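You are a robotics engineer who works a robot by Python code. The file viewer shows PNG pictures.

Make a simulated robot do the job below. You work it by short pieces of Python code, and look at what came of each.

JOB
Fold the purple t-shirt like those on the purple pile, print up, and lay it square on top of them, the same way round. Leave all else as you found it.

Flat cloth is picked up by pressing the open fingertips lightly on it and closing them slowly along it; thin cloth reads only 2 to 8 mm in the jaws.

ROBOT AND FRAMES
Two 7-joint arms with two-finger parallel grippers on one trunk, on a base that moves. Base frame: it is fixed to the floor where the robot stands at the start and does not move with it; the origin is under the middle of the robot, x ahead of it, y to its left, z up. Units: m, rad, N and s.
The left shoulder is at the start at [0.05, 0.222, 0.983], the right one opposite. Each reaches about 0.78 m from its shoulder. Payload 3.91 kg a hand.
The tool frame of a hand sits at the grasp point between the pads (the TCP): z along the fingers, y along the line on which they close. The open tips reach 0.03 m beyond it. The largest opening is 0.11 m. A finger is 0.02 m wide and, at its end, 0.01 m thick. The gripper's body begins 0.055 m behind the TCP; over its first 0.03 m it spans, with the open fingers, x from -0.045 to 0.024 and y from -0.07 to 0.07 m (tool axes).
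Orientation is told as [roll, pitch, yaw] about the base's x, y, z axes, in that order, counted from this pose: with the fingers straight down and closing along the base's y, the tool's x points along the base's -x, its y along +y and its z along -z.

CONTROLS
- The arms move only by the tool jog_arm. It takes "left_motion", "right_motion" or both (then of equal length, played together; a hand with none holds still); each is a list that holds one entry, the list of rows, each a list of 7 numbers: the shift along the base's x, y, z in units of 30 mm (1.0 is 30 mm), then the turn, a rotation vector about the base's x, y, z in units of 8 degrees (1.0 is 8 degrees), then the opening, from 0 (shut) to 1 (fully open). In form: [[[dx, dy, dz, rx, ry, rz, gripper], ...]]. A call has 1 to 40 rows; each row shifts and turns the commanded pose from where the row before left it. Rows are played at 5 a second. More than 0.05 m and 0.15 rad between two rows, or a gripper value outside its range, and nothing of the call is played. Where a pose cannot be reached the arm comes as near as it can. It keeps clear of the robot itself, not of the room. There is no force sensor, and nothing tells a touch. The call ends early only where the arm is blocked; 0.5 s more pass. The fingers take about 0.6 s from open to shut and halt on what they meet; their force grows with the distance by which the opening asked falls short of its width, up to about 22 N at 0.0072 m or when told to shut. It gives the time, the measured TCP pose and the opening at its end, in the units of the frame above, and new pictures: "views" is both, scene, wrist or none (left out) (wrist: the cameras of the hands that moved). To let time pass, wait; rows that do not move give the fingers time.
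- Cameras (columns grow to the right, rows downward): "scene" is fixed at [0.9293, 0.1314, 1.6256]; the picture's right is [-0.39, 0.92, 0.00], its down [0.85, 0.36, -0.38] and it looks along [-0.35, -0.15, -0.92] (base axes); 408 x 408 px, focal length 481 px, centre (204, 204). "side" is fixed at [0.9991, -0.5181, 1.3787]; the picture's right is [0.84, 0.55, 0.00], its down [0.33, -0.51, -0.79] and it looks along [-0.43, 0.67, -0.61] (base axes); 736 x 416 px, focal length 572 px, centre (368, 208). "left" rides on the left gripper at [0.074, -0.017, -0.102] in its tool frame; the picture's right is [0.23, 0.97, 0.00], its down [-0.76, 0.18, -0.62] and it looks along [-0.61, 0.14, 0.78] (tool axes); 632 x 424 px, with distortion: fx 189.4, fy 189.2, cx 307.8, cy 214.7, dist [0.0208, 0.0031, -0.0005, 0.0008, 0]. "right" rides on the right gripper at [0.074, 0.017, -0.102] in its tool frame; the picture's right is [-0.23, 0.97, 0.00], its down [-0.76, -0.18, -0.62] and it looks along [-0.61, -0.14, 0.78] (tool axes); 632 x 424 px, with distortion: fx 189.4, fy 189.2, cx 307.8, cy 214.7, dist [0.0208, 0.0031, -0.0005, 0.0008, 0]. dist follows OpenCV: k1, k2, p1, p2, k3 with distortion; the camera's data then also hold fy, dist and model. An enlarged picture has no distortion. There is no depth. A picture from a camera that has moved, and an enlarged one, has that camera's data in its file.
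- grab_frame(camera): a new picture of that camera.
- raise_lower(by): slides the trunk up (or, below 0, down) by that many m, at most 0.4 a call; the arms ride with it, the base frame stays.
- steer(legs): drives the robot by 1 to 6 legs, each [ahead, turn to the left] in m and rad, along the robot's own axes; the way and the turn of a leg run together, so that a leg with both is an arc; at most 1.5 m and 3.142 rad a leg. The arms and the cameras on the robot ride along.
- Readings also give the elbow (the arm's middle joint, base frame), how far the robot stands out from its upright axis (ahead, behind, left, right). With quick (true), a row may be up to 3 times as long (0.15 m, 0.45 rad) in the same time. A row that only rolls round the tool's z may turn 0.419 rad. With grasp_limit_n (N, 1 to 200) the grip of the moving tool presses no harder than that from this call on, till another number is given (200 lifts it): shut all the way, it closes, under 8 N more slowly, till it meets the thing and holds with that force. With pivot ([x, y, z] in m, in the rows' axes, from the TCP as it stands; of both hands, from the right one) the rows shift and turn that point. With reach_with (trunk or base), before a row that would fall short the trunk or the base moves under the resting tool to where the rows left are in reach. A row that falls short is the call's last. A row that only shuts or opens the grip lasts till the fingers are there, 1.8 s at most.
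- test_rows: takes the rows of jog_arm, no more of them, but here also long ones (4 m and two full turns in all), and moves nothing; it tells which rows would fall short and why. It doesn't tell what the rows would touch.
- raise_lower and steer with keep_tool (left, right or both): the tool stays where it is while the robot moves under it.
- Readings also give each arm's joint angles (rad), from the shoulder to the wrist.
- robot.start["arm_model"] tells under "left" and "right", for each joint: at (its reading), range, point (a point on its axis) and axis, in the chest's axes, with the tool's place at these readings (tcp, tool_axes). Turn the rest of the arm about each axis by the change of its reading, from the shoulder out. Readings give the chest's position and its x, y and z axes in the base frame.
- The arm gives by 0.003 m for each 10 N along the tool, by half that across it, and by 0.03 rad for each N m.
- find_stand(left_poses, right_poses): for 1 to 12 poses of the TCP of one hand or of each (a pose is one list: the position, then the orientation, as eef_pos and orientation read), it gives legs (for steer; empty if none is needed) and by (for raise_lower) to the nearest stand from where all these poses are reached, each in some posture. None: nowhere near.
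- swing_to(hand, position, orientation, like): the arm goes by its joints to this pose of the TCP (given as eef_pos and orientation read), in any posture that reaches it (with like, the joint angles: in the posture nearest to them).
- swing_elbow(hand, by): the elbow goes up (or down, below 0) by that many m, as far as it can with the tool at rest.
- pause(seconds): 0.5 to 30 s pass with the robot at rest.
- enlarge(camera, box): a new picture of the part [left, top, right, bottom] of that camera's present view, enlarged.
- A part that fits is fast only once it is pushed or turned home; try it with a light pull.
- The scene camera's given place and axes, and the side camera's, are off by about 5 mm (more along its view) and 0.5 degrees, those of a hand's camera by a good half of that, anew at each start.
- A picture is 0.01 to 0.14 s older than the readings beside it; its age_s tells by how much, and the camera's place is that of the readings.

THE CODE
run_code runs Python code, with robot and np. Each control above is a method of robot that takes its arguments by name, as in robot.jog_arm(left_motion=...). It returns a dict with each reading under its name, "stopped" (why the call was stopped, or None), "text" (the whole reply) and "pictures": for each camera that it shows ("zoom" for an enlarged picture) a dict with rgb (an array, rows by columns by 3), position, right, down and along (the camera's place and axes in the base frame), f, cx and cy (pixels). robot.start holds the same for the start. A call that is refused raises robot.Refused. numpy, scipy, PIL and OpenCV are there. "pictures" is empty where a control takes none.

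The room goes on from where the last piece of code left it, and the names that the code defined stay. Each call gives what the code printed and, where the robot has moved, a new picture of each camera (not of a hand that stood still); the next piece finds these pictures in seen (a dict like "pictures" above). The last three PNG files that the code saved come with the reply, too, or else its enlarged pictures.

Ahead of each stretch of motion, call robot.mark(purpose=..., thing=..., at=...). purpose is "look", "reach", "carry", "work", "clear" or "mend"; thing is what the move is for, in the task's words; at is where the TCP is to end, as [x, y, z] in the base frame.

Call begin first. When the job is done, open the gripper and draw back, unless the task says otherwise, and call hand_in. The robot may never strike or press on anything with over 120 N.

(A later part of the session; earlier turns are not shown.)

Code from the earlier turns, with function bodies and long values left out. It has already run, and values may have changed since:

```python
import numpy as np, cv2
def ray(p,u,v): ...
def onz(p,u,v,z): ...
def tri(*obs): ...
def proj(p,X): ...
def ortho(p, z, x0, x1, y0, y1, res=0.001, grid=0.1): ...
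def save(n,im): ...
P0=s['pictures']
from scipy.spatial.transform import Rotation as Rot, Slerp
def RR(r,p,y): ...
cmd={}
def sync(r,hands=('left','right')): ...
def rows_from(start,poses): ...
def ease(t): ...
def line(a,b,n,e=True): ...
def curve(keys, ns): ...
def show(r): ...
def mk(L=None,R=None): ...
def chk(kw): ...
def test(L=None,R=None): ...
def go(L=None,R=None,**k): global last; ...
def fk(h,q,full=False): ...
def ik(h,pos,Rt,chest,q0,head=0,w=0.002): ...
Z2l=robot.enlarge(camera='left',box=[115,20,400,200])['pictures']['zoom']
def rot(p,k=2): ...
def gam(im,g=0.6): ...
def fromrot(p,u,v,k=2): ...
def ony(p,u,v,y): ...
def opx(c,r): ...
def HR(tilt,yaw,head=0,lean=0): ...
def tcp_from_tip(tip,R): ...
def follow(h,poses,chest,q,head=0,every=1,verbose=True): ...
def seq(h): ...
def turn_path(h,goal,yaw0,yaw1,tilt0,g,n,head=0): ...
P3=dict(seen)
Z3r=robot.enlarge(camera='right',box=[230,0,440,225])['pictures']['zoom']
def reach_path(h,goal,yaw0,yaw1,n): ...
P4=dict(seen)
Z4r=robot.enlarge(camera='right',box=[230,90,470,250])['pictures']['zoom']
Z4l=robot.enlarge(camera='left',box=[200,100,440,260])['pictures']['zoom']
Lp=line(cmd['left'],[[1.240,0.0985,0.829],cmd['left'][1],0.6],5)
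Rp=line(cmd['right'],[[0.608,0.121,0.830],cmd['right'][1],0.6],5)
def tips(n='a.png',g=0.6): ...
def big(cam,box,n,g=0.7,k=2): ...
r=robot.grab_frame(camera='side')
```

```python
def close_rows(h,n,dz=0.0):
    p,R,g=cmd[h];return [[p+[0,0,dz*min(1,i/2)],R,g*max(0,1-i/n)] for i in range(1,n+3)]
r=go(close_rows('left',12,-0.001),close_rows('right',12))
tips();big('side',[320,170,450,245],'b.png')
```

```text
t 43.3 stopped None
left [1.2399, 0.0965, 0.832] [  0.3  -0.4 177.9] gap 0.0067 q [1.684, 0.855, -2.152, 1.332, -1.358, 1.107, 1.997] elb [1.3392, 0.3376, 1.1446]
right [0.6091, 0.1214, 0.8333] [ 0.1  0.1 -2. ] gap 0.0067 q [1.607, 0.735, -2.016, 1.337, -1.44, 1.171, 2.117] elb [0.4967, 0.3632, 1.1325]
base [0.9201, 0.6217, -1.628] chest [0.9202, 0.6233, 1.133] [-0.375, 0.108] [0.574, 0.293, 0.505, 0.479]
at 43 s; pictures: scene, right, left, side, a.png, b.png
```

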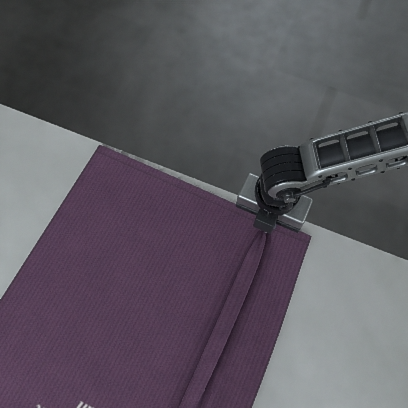

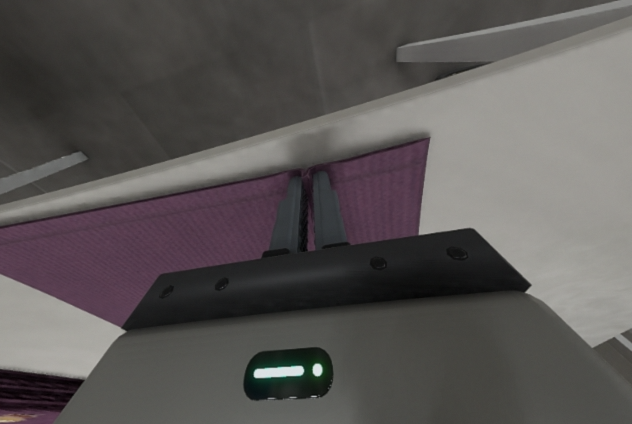

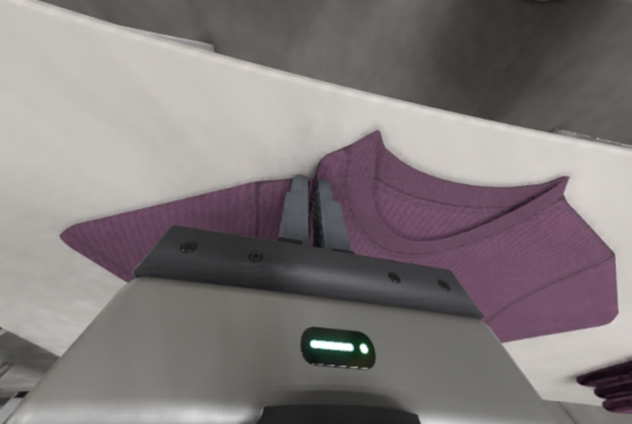

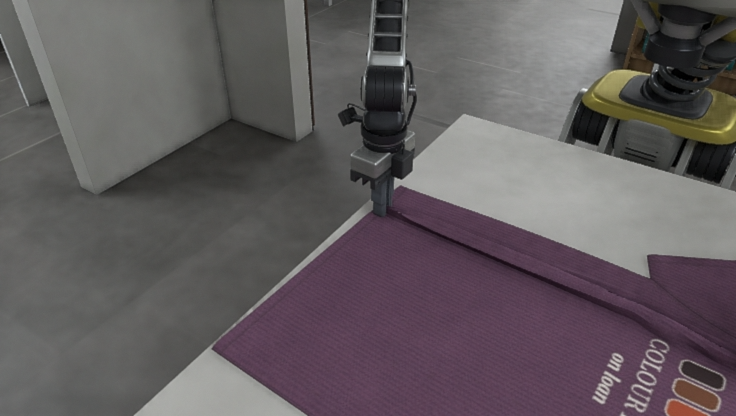

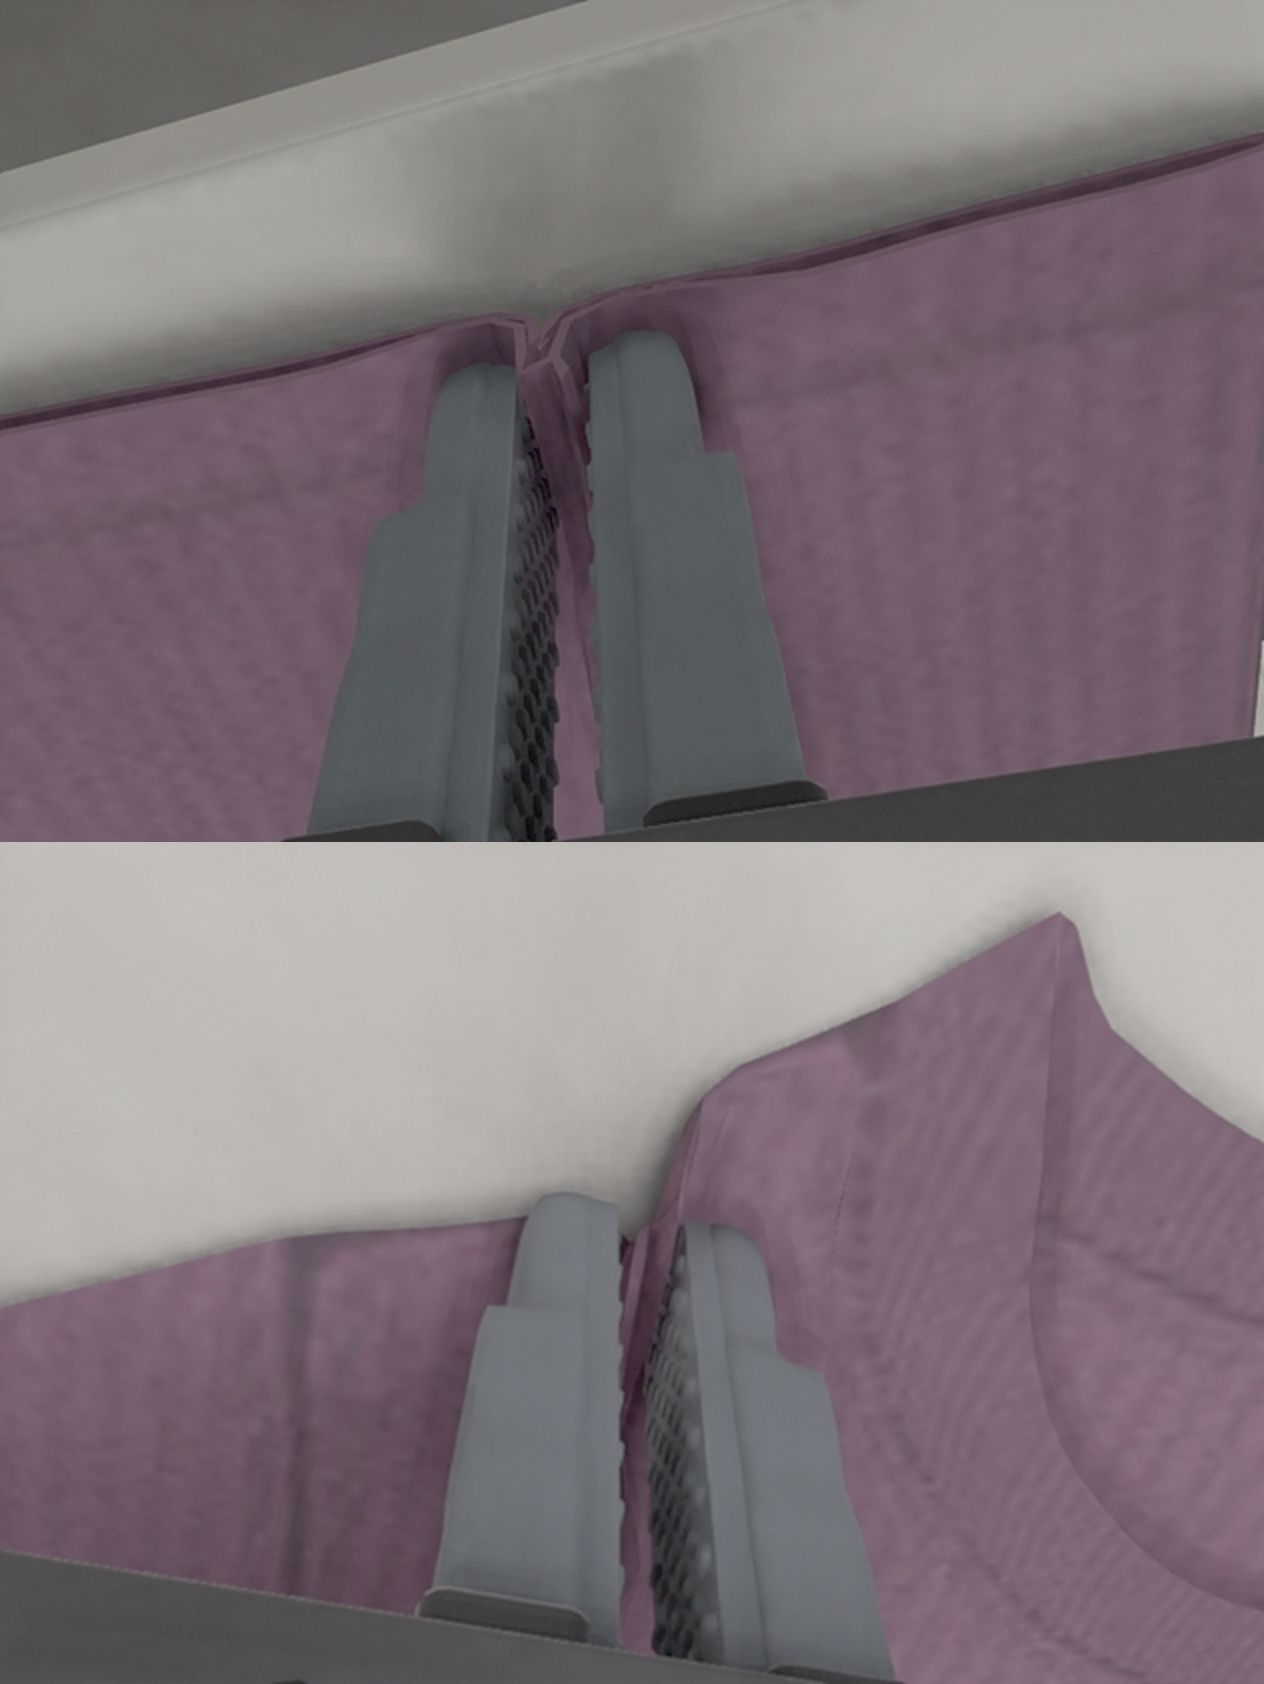

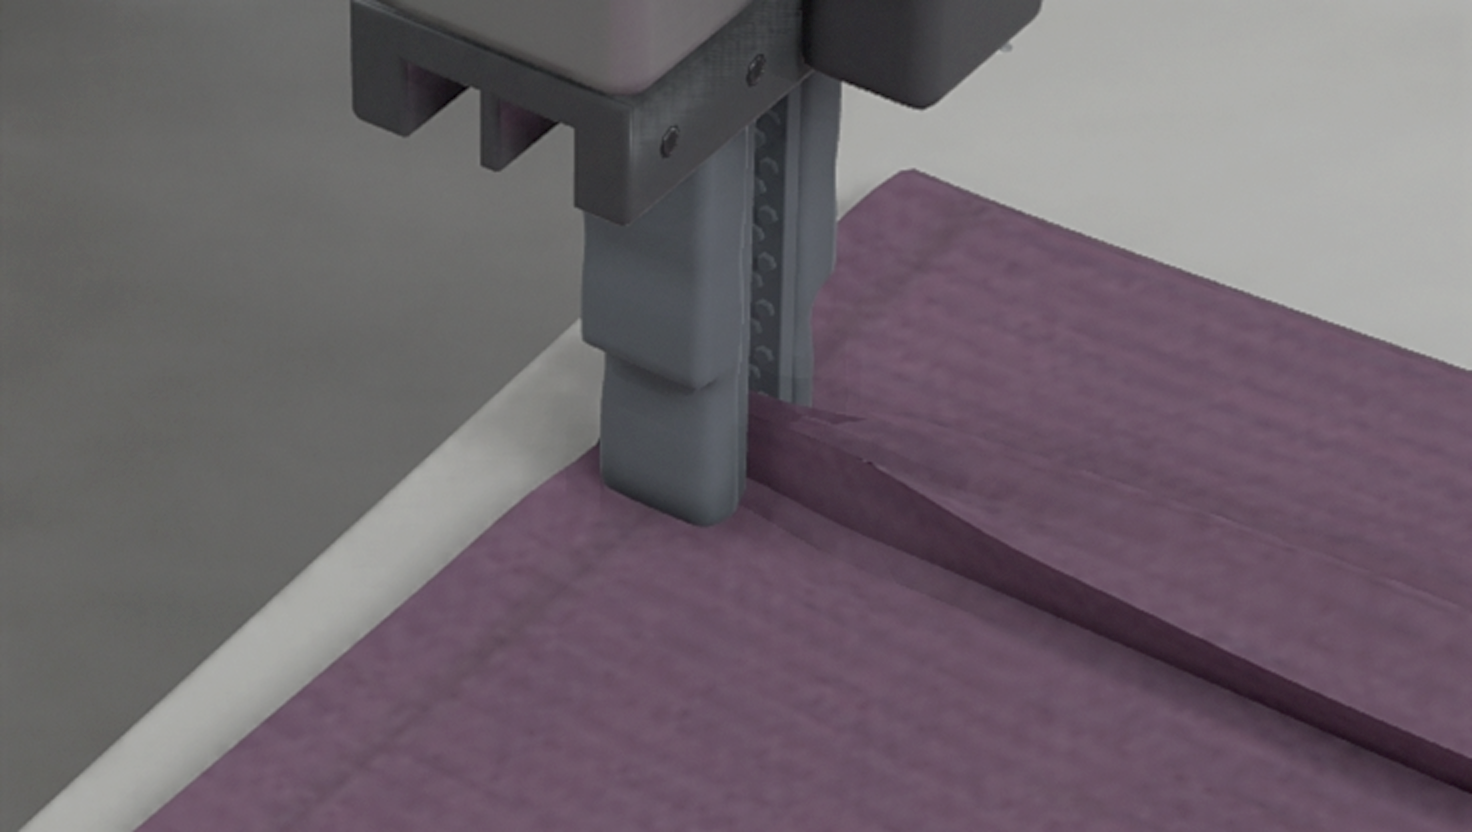

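```python
def pair(y,z,tilt,st=0.0,head=-90.0,g=0.0,xc=0.924,half=0.3162,dyL=0.0):
    out={}
    lat=Rot.from_euler('z',head,degrees=True).apply([0,1,0])
    for h,sg in(('left',1),('right',-1)):
        R=HR(tilt,sg*270,head);tip=np.array([xc,y+(dyL if sg>0 else 0),z])+sg*(half+st)*lat
        out[h]=[tcp_from_tip(tip,R),R,g]
    return out
def paths(keys,ns):
    return [curve([cmd[h]]+[k[h] for k in keys],ns) for h in('left','right')]
Lp,Rp=paths([pair(0.110,0.84,0,0.001,-92),pair(0.105,0.98,14,0.002,-92)],[3,6])
t=test(Lp,Rp)
if 'every row' in t['text']:
    robot.mark(purpose='work',thing='purple t-shirt: fold the sides behind',at=[0.606,0.13,1.39])
    r=go(Lp,Rp);tips()
```

```text
left_motion 9 max step 0.0283 max turn 0.041
right_motion 9 max step 0.0287 max turn 0.041
every row is in reach
t 45.8 stopped None
left [1.2432, 0.1013, 1.0101] [ 13.7   0.  177.8] gap 0.0064 q [2.093, 1.059, -2.07, 1.628, -1.449, 1.316, 2.11] elb [1.3841, 0.3994, 1.2044]
right [0.6058, 0.1235, 1.0107] [-14.1   0.1  -2. ] gap 0.0065 q [1.972, 0.93, -1.923, 1.646, -1.489, 1.337, 2.238] elb [0.4604, 0.4195, 1.2044]
base [0.9201, 0.6218, -1.628] chest [0.9208, 0.6212, 1.1327] [-0.375, 0.108] [0.556, 0.293, 0.541, 0.519]
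at 46 s; pictures: scene, right, left, side, a.png
```

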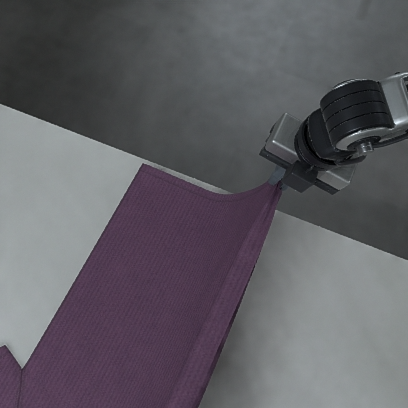

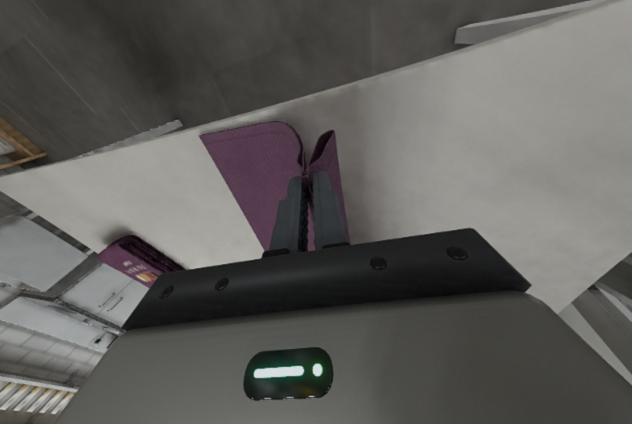

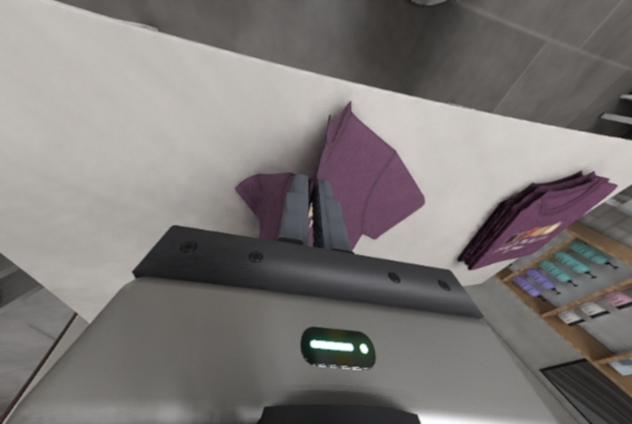

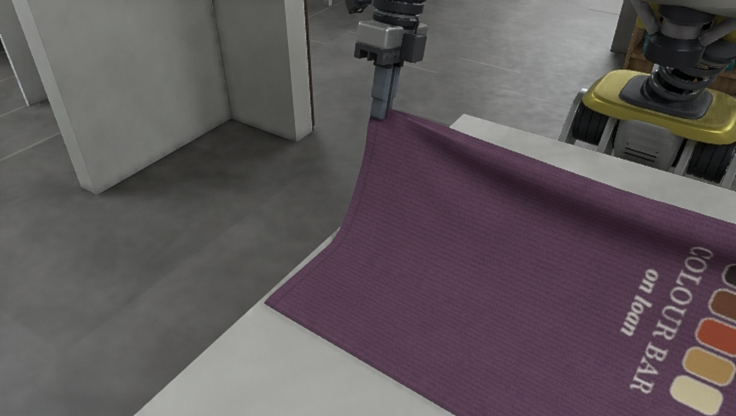

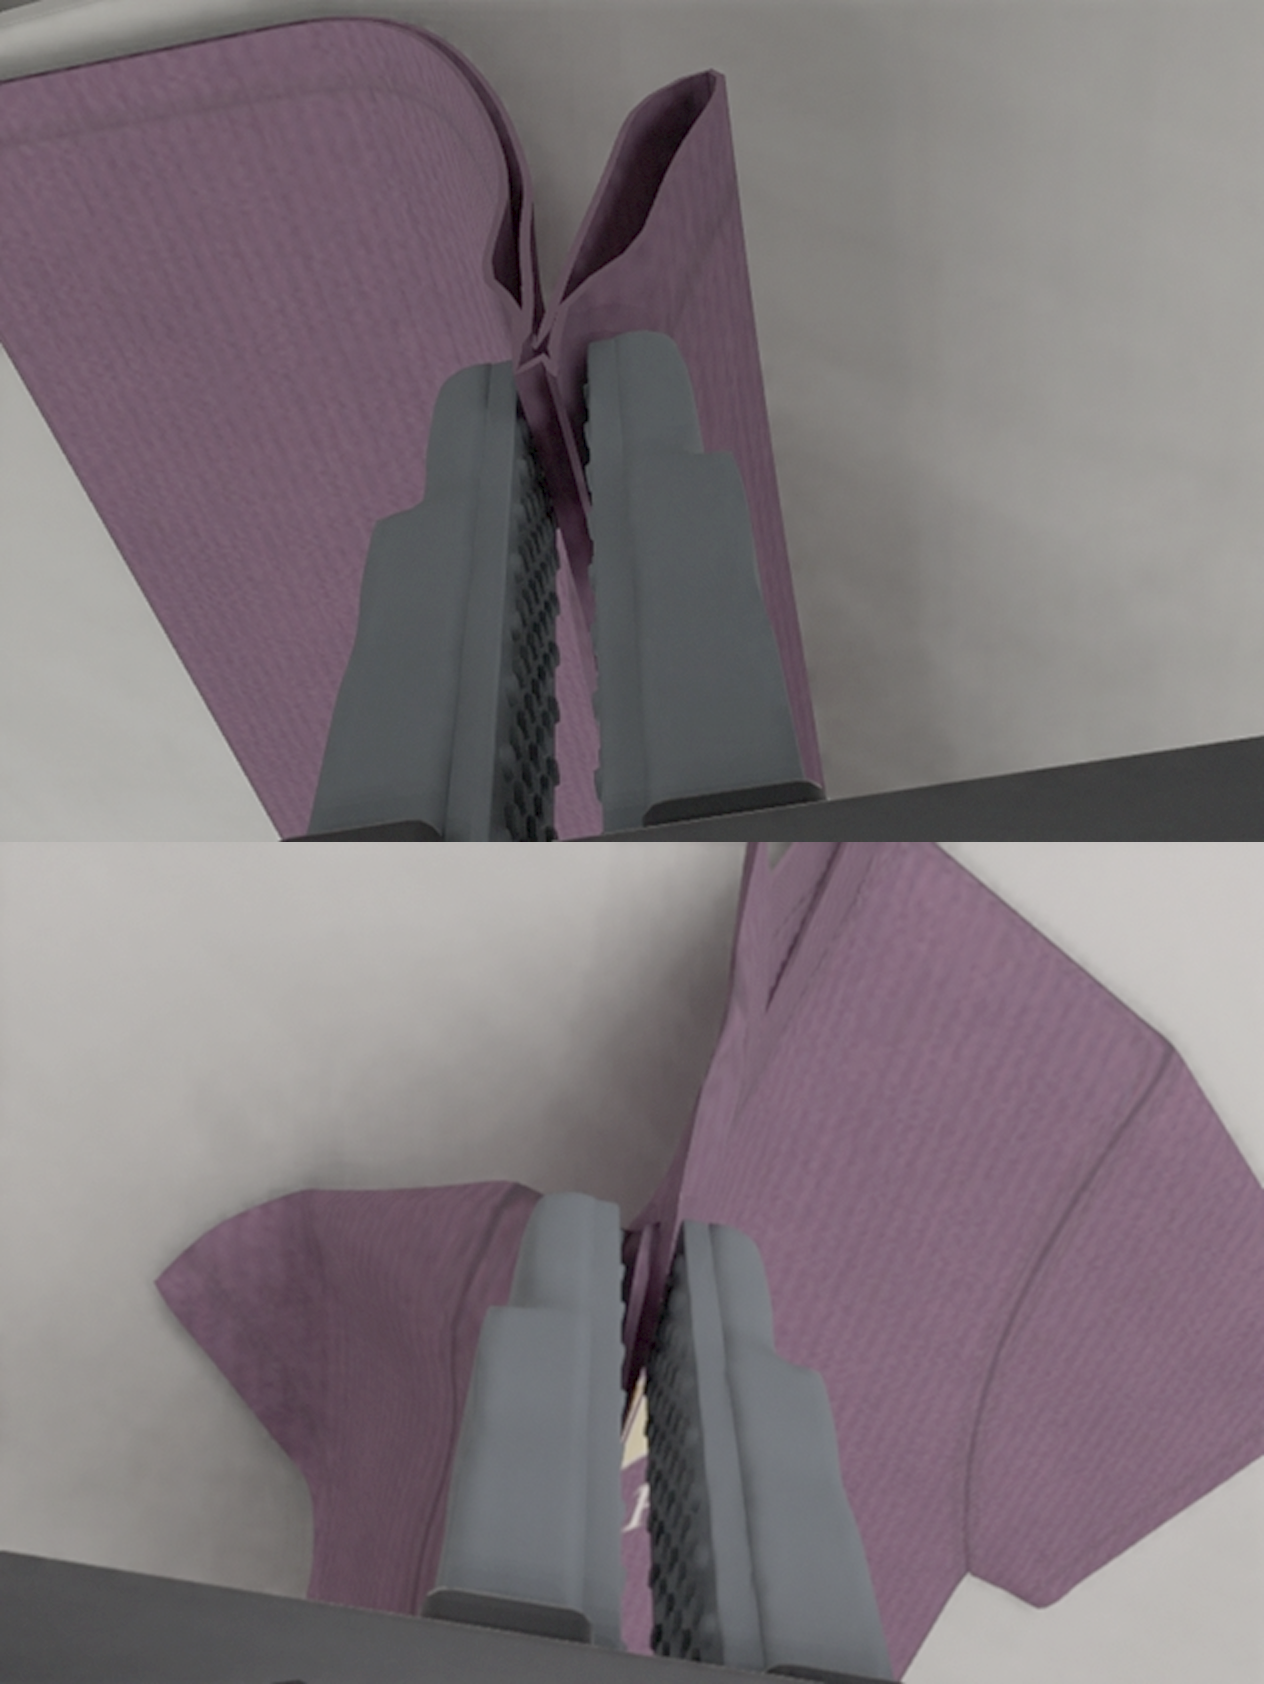

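```python
P5=dict(seen)
Z5l=robot.enlarge(camera='left',box=[450,160,625,280])['pictures']['zoom']
Z5r=robot.enlarge(camera='right',box=[85,220,195,295])['pictures']['zoom']
Lp,Rp=paths([pair(0.11,1.17,35,0.003,-91),pair(0.125,1.30,50,0.003,-90.3),pair(0.13,1.355,55,0.003,-90)],[7,6,5])
t=test(Lp,Rp)
if 'every row' in t['text']:
    r=go(Lp,Rp)
save('a.png',np.vstack([gam(cv2.resize(z['rgb'],None,fx=2,fy=2,interpolation=cv2.INTER_CUBIC),.6) for z in (Z5l,Z5r)]))
```

```text
left_motion 18 max step 0.0293 max turn 0.052
right_motion 18 max step 0.0292 max turn 0.052
every row is in reach
t 50.5 stopped None
left [1.2455, 0.1531, 1.3725] [ 55.    0.2 180. ] gap 0.0059 q [2.644, 1.042, -1.719, 1.574, -1.555, 1.545, 2.129] elb [1.3833, 0.4643, 1.2762]
right [0.6062, 0.1555, 1.3722] [-54.9   0.1   0. ] gap 0.0065 q [2.519, 0.908, -1.644, 1.518, -1.534, 1.464, 2.143] elb [0.4659, 0.4807, 1.2942]
base [0.9201, 0.6217, -1.628] chest [0.9209, 0.621, 1.1322] [-0.375, 0.108] [0.516, 0.293, 0.533, 0.508]
at 51 s; pictures: scene, right, left, side, a.png
```

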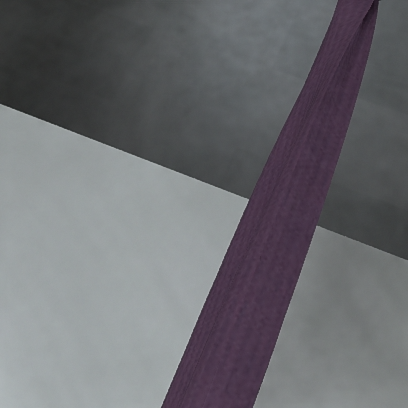

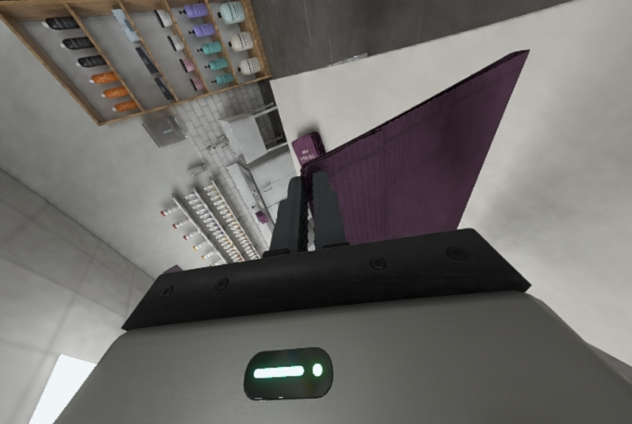

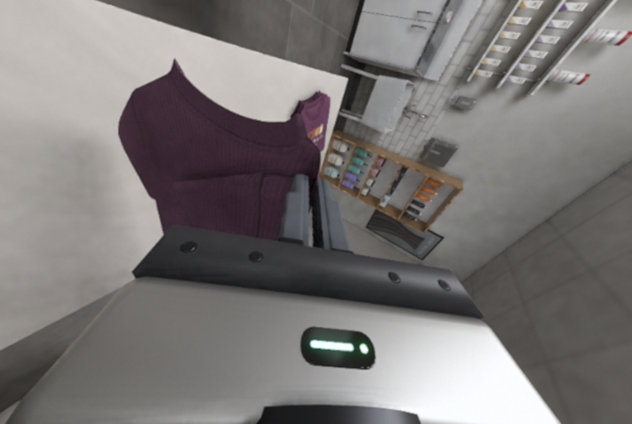

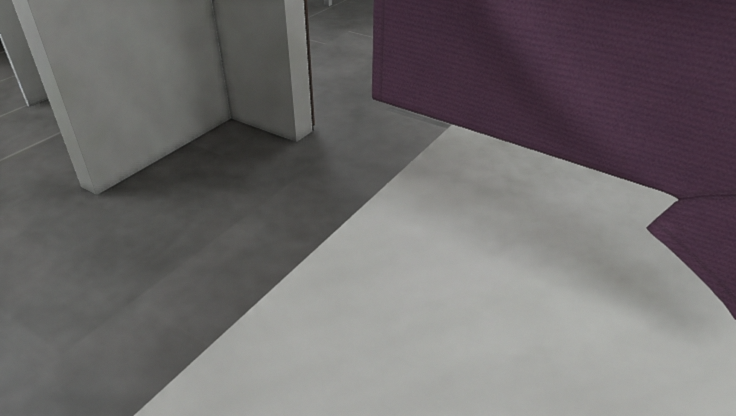

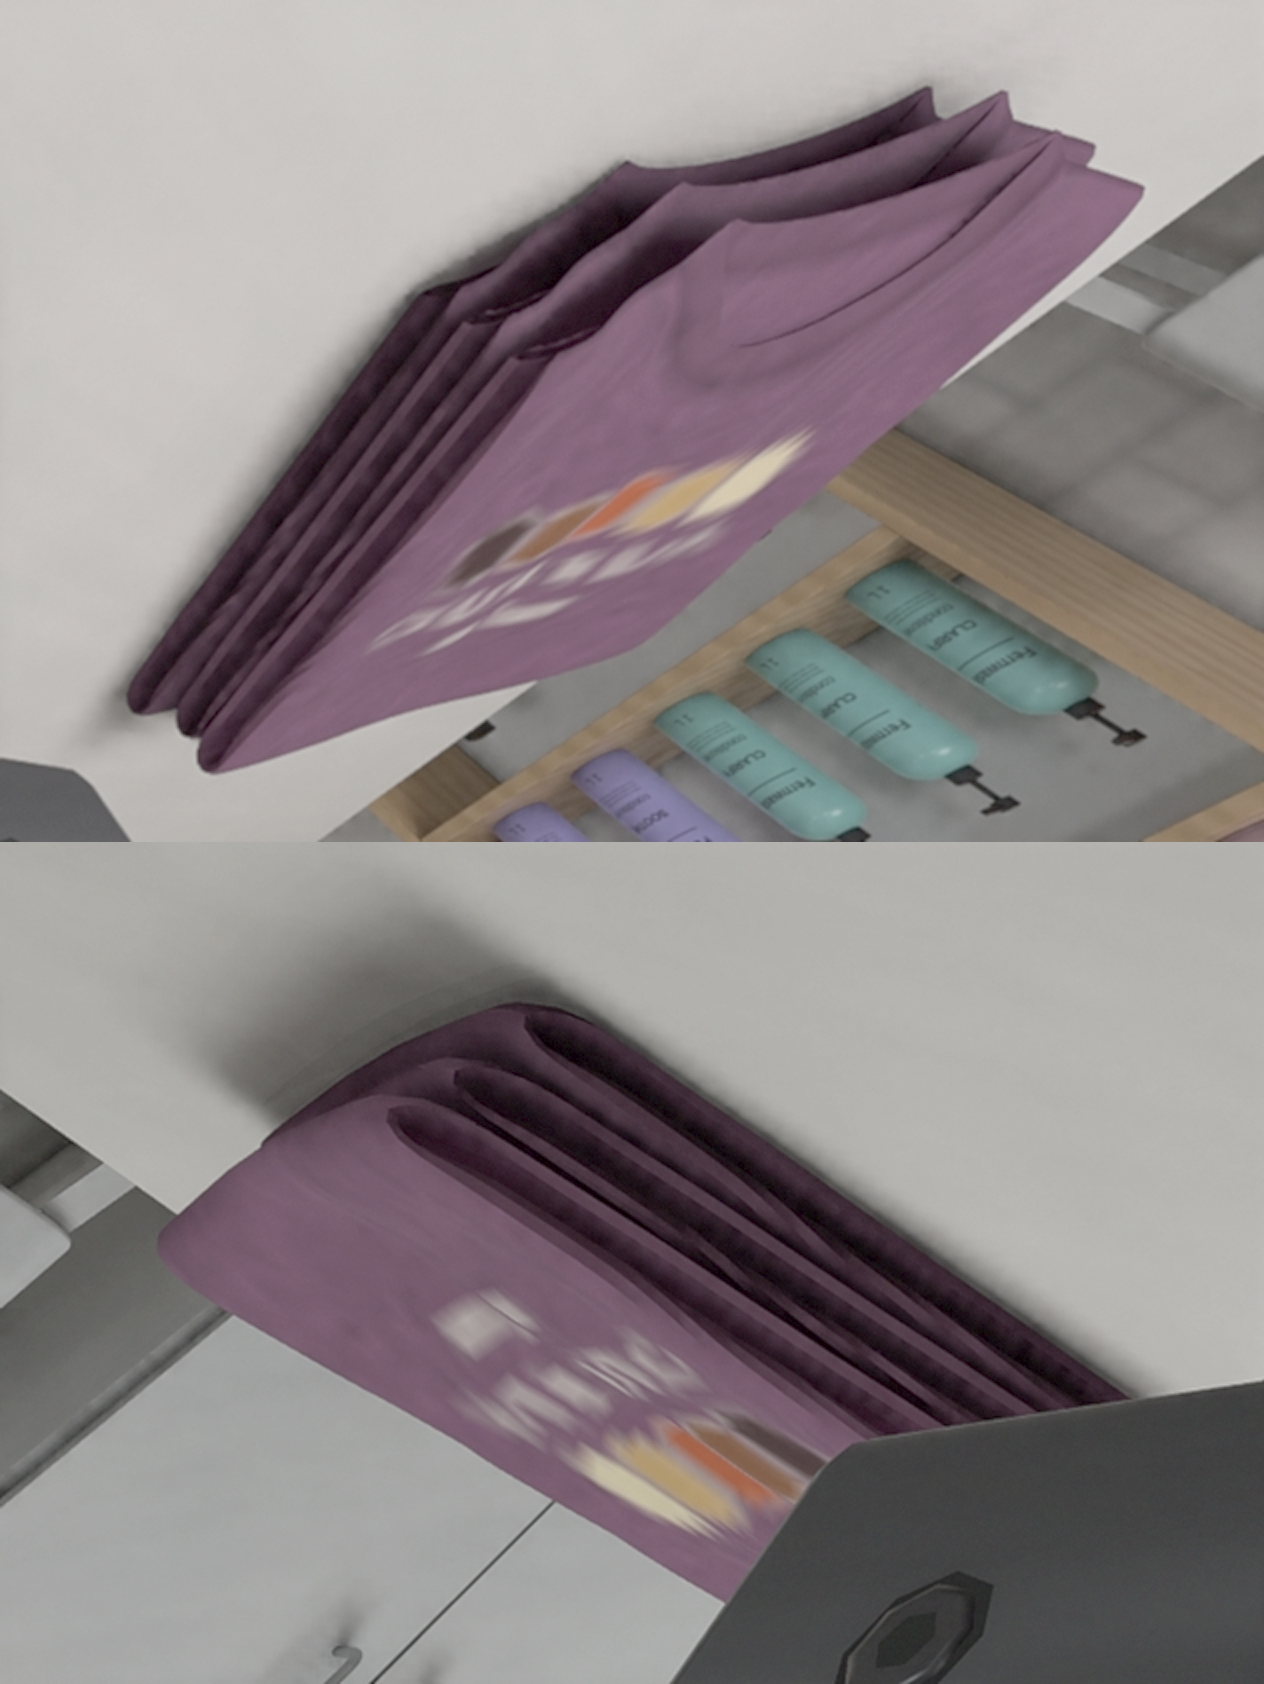

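```python
tips()
zl=big('left',[90,30,350,240],'b.png',0.55)
S=robot.grab_frame(camera='side')['pictures']['side'];Rr=robot.grab_frame(camera='right')['pictures']['right'];Ll=robot.grab_frame(camera='left')['pictures']['left']
save('c.png',np.hstack([S['rgb'],Ll['rgb'][:416]]))
print('hem corner B',tri((seen['side'],373,98),(seen['right'],529,50)))
for n,u,v in(('hemB',373,98),('pit',679,199),('cuff low',647,228),('edge',735,318)): print(n,ony(seen['side'],u,v,0.12))
for n,u,v in(('collar tip',175,59),('shoulder',133,92),('tip',119,127),('sleeveA tip',158,183)): print(n,ony(seen['left'],u,v,0.12))
```

```text
hem corner B (array([0.5876, 0.1338, 0.9949]), [0.0039, 0.0039])
hemB [0.5918 0.12   1.0019]
pit [1.01   0.12   0.9882]
cuff low [0.9896 0.12   0.936 ]
edge [1.1155 0.12   0.851 ]
collar tip [1.2898 0.12   1.1721]
shoulder [1.2311 0.12   1.0528]
tip [1.1504 0.12   0.9495]
sleeveA tip [1.0823 0.12   1.0418]
at 51 s; pictures: a.png, b.png, c.png
```

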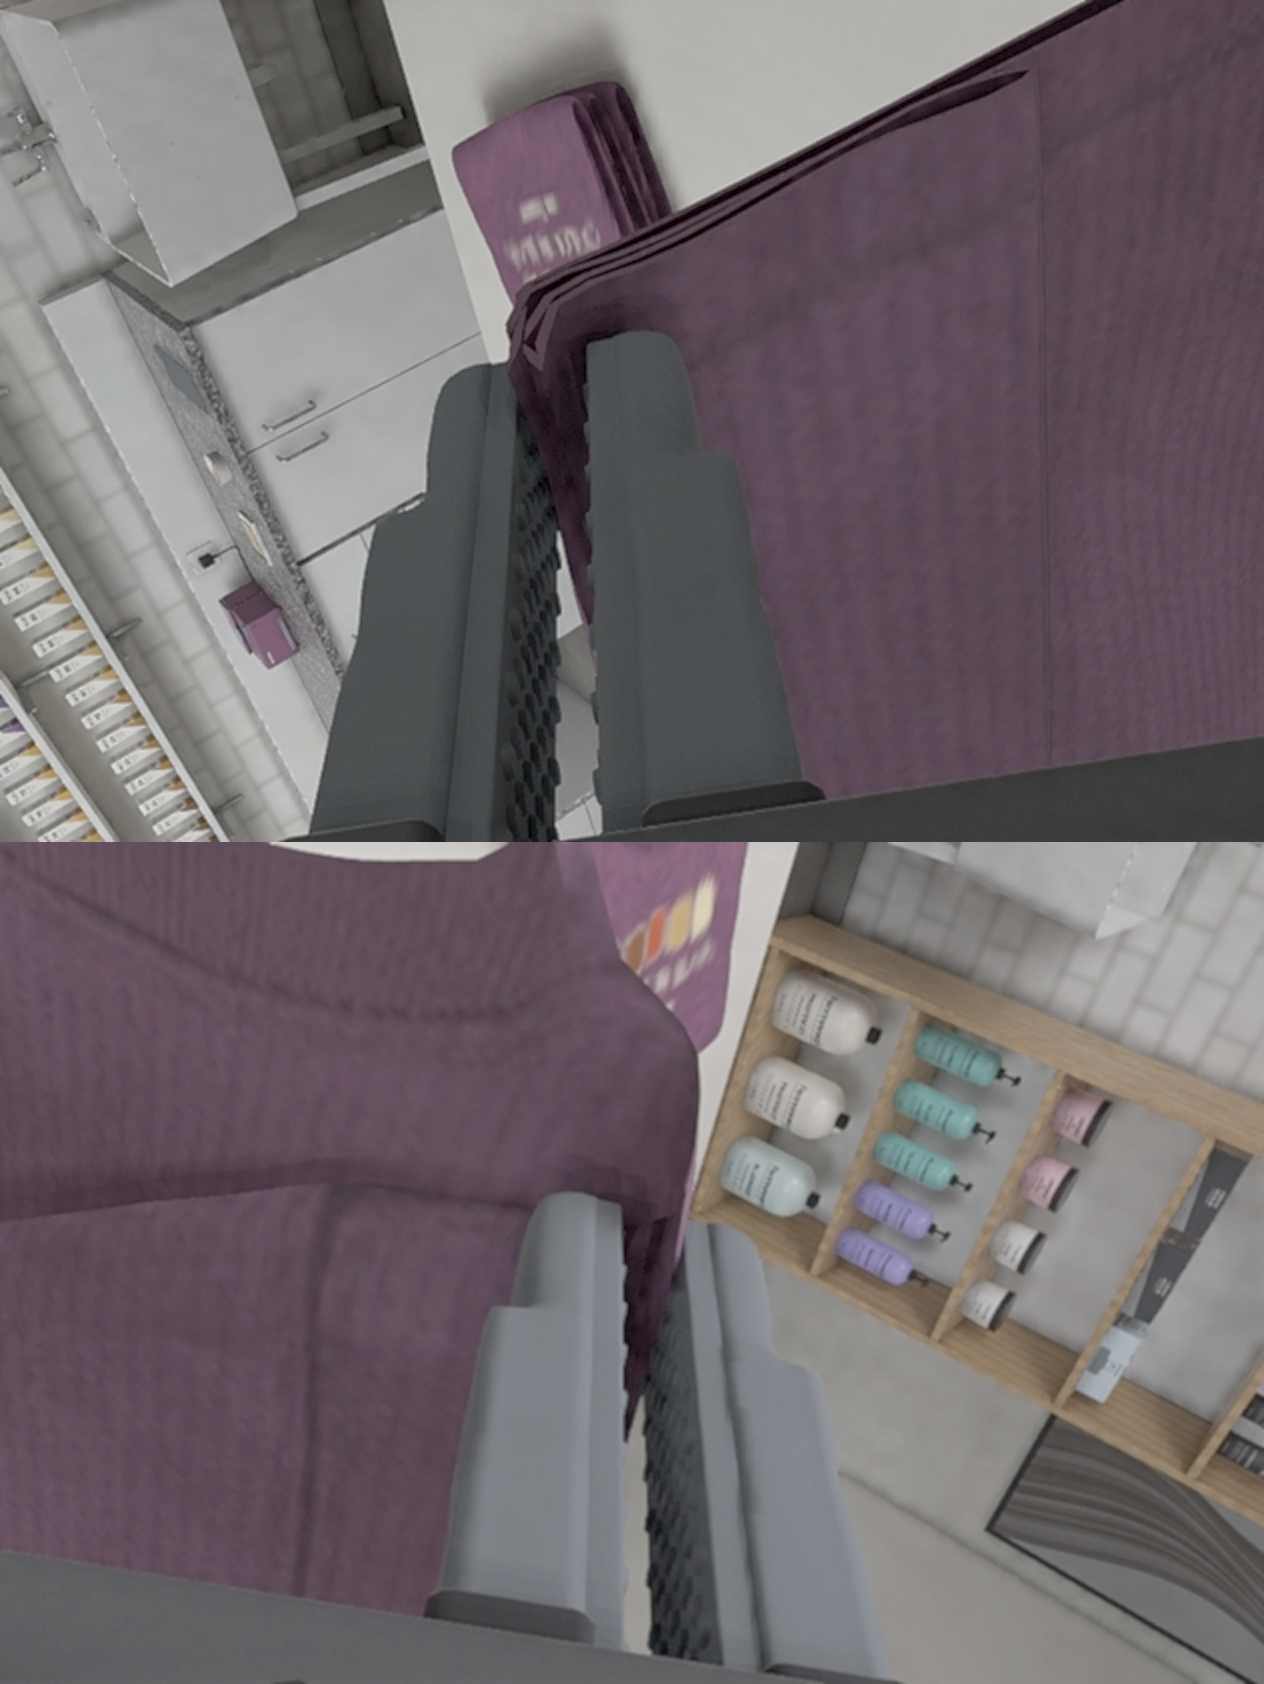

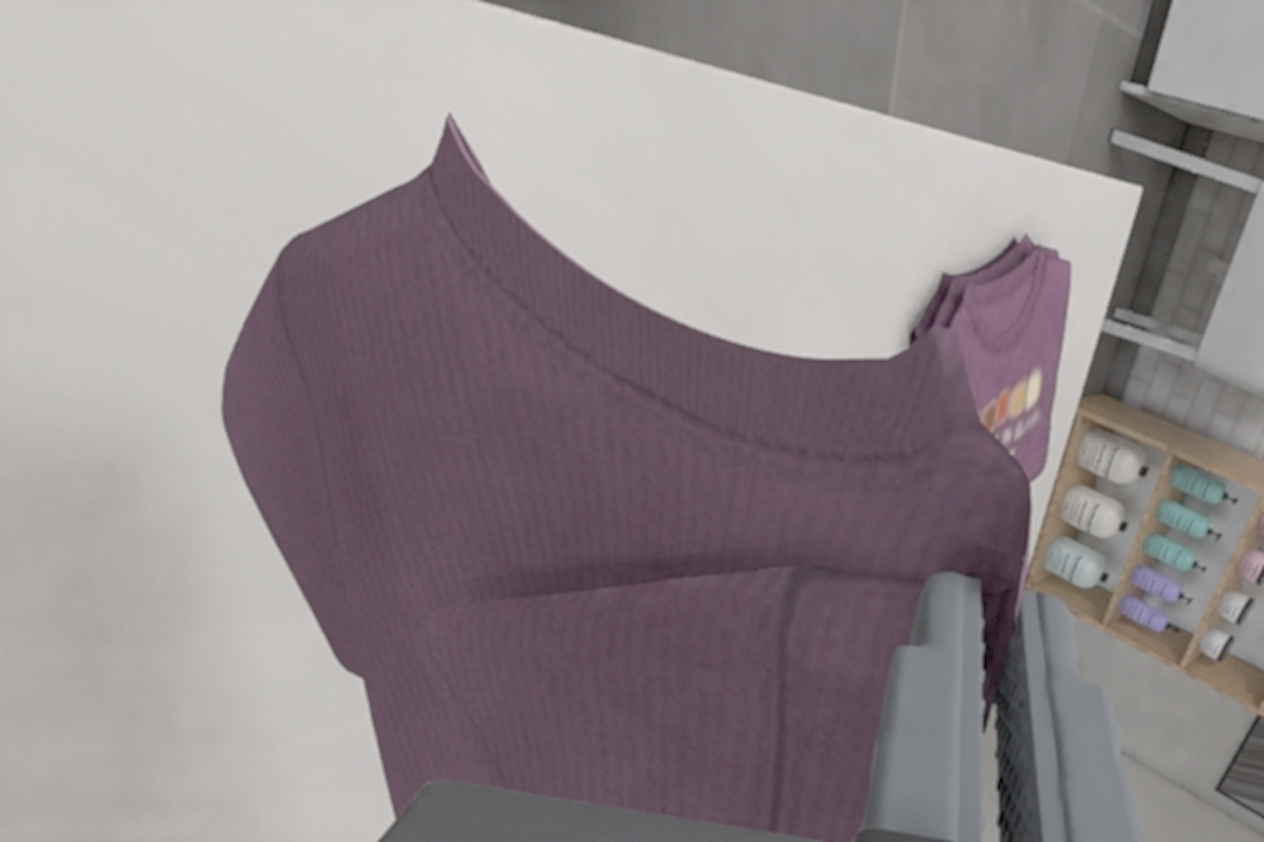

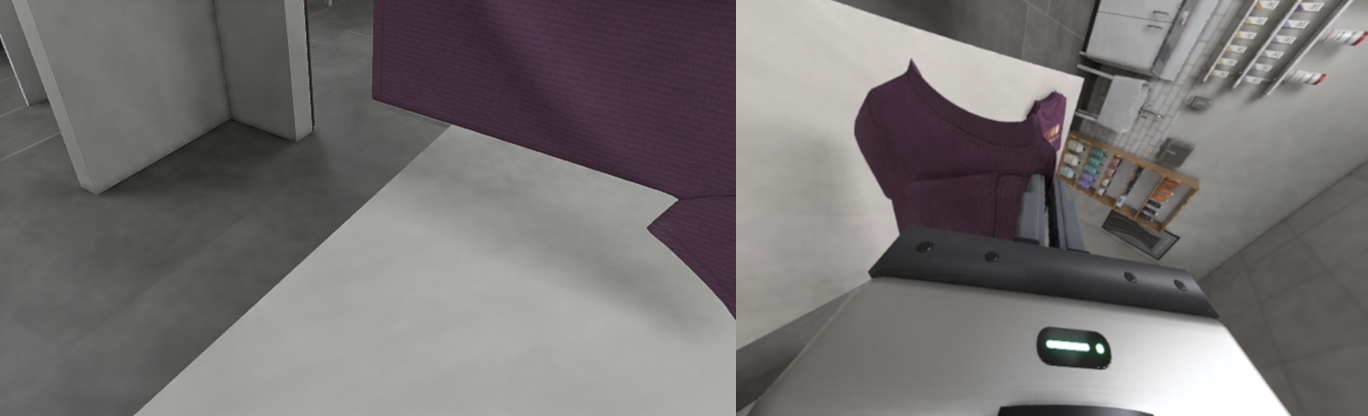

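```python
keys=[pair(0.122,1.318,55,0.002),pair(0.075,1.283,56,0.002),pair(0.02,1.23,58,0.002)]
keys2=[pair(-0.04,1.17,60,0.002),pair(-0.10,1.115,62,0.002),pair(-0.165,1.05,63,0.002)]
Lp,Rp=paths(keys+keys2,[3,3,4,4,4,5]);t=test(Lp,Rp)
if 'every row' in t['text']:
    r=go(Lp[:10],Rp[:10])
    zl=big('left',[40,30,350,260],'b.png',0.55)
```

```text
left_motion 23 max step 0.0217 max turn 0.009
right_motion 23 max step 0.0217 max turn 0.009
every row is in reach
t 53.6 stopped None
left [1.2441, 0.0452, 1.2463] [ 57.8  -0.1 179.7] gap 0.0052 q [2.307, 1.101, -1.812, 1.656, -1.791, 1.133, 2.232] elb [1.3919, 0.426, 1.2306]
right [0.6066, 0.0446, 1.244] [-57.8   0.2   0.2] gap 0.0065 q [2.21, 0.915, -1.761, 1.571, -1.777, 1.065, 2.255] elb [0.4615, 0.4346, 1.2468]
base [0.9201, 0.6217, -1.628] chest [0.9197, 0.6205, 1.1334] [-0.375, 0.108] [0.626, 0.293, 0.544, 0.512]
at 54 s; pictures: scene, right, left, side, b.png
```

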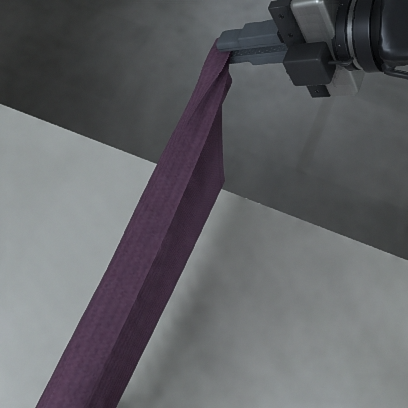

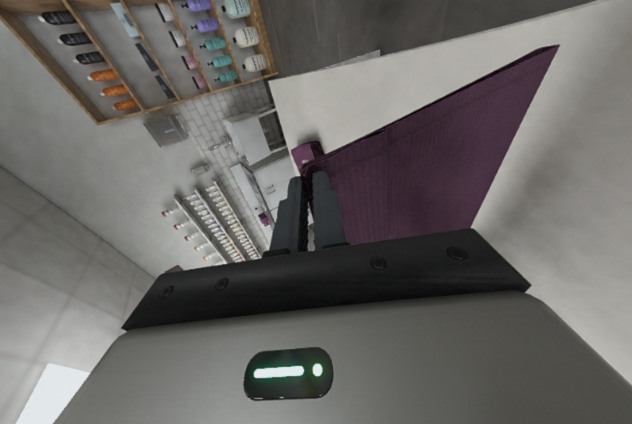

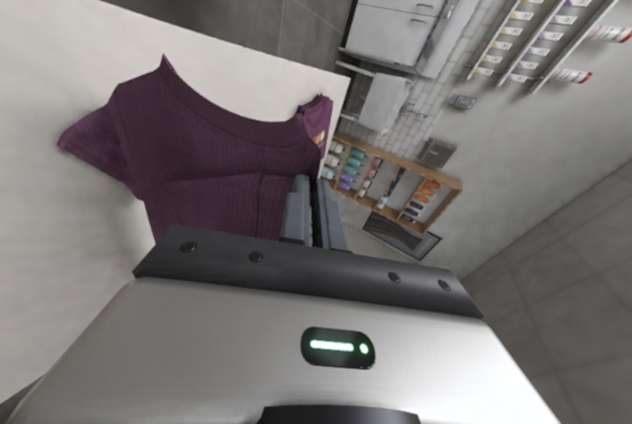

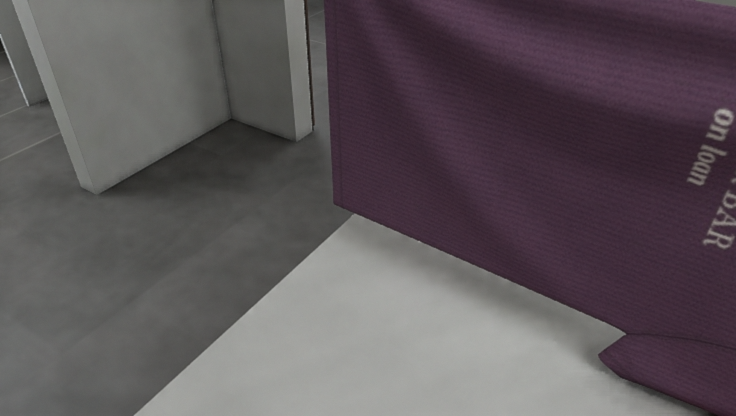

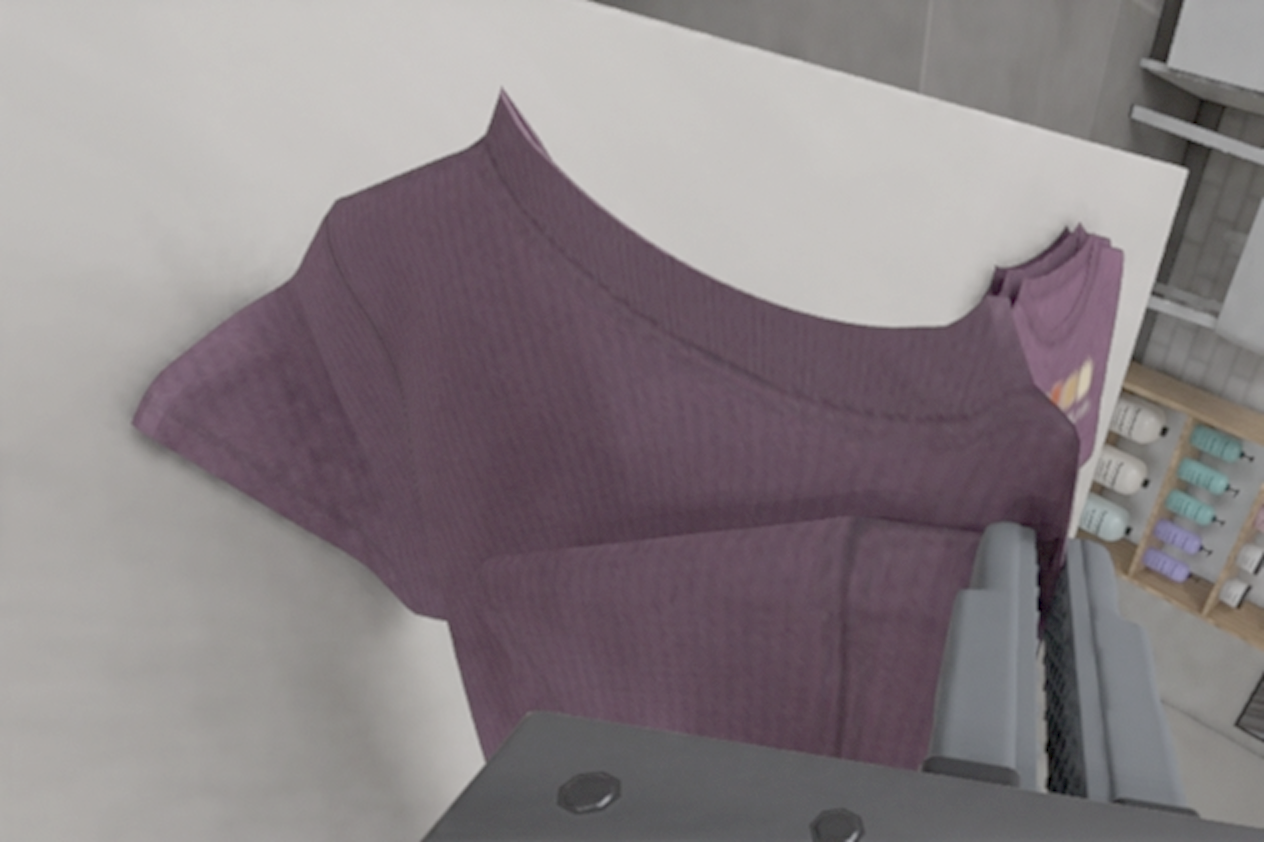

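```python
Lp,Rp=paths([pair(-0.04,1.17,60,0.0),pair(-0.10,1.115,62,0.0),pair(-0.163,1.05,63,0.0)],[3,3,4])
r=go(Lp,Rp)
zl=big('left',[0,30,350,290],'b.png',0.55);tips()
```

```text
t 58.1 stopped None
left [1.2411, -0.1363, 1.0642] [ 62.7  -0.1 179.9] gap 0.0052 q [1.772, 0.71, -1.922, 0.979, -1.911, 0.469, 2.244] elb [1.3062, 0.3161, 1.1746]
right [0.6079, -0.1361, 1.0629] [-63.    0.3   0.1] gap 0.0065 q [1.686, 0.473, -1.801, 0.775, -1.822, 0.473, 2.079] elb [0.5625, 0.3176, 1.1609]
base [0.9201, 0.6218, -1.628] chest [0.9208, 0.621, 1.1332] [-0.375, 0.108] [0.807, 0.293, 0.469, 0.403]
at 59 s; pictures: scene, right, left, side, b.png, a.png
```

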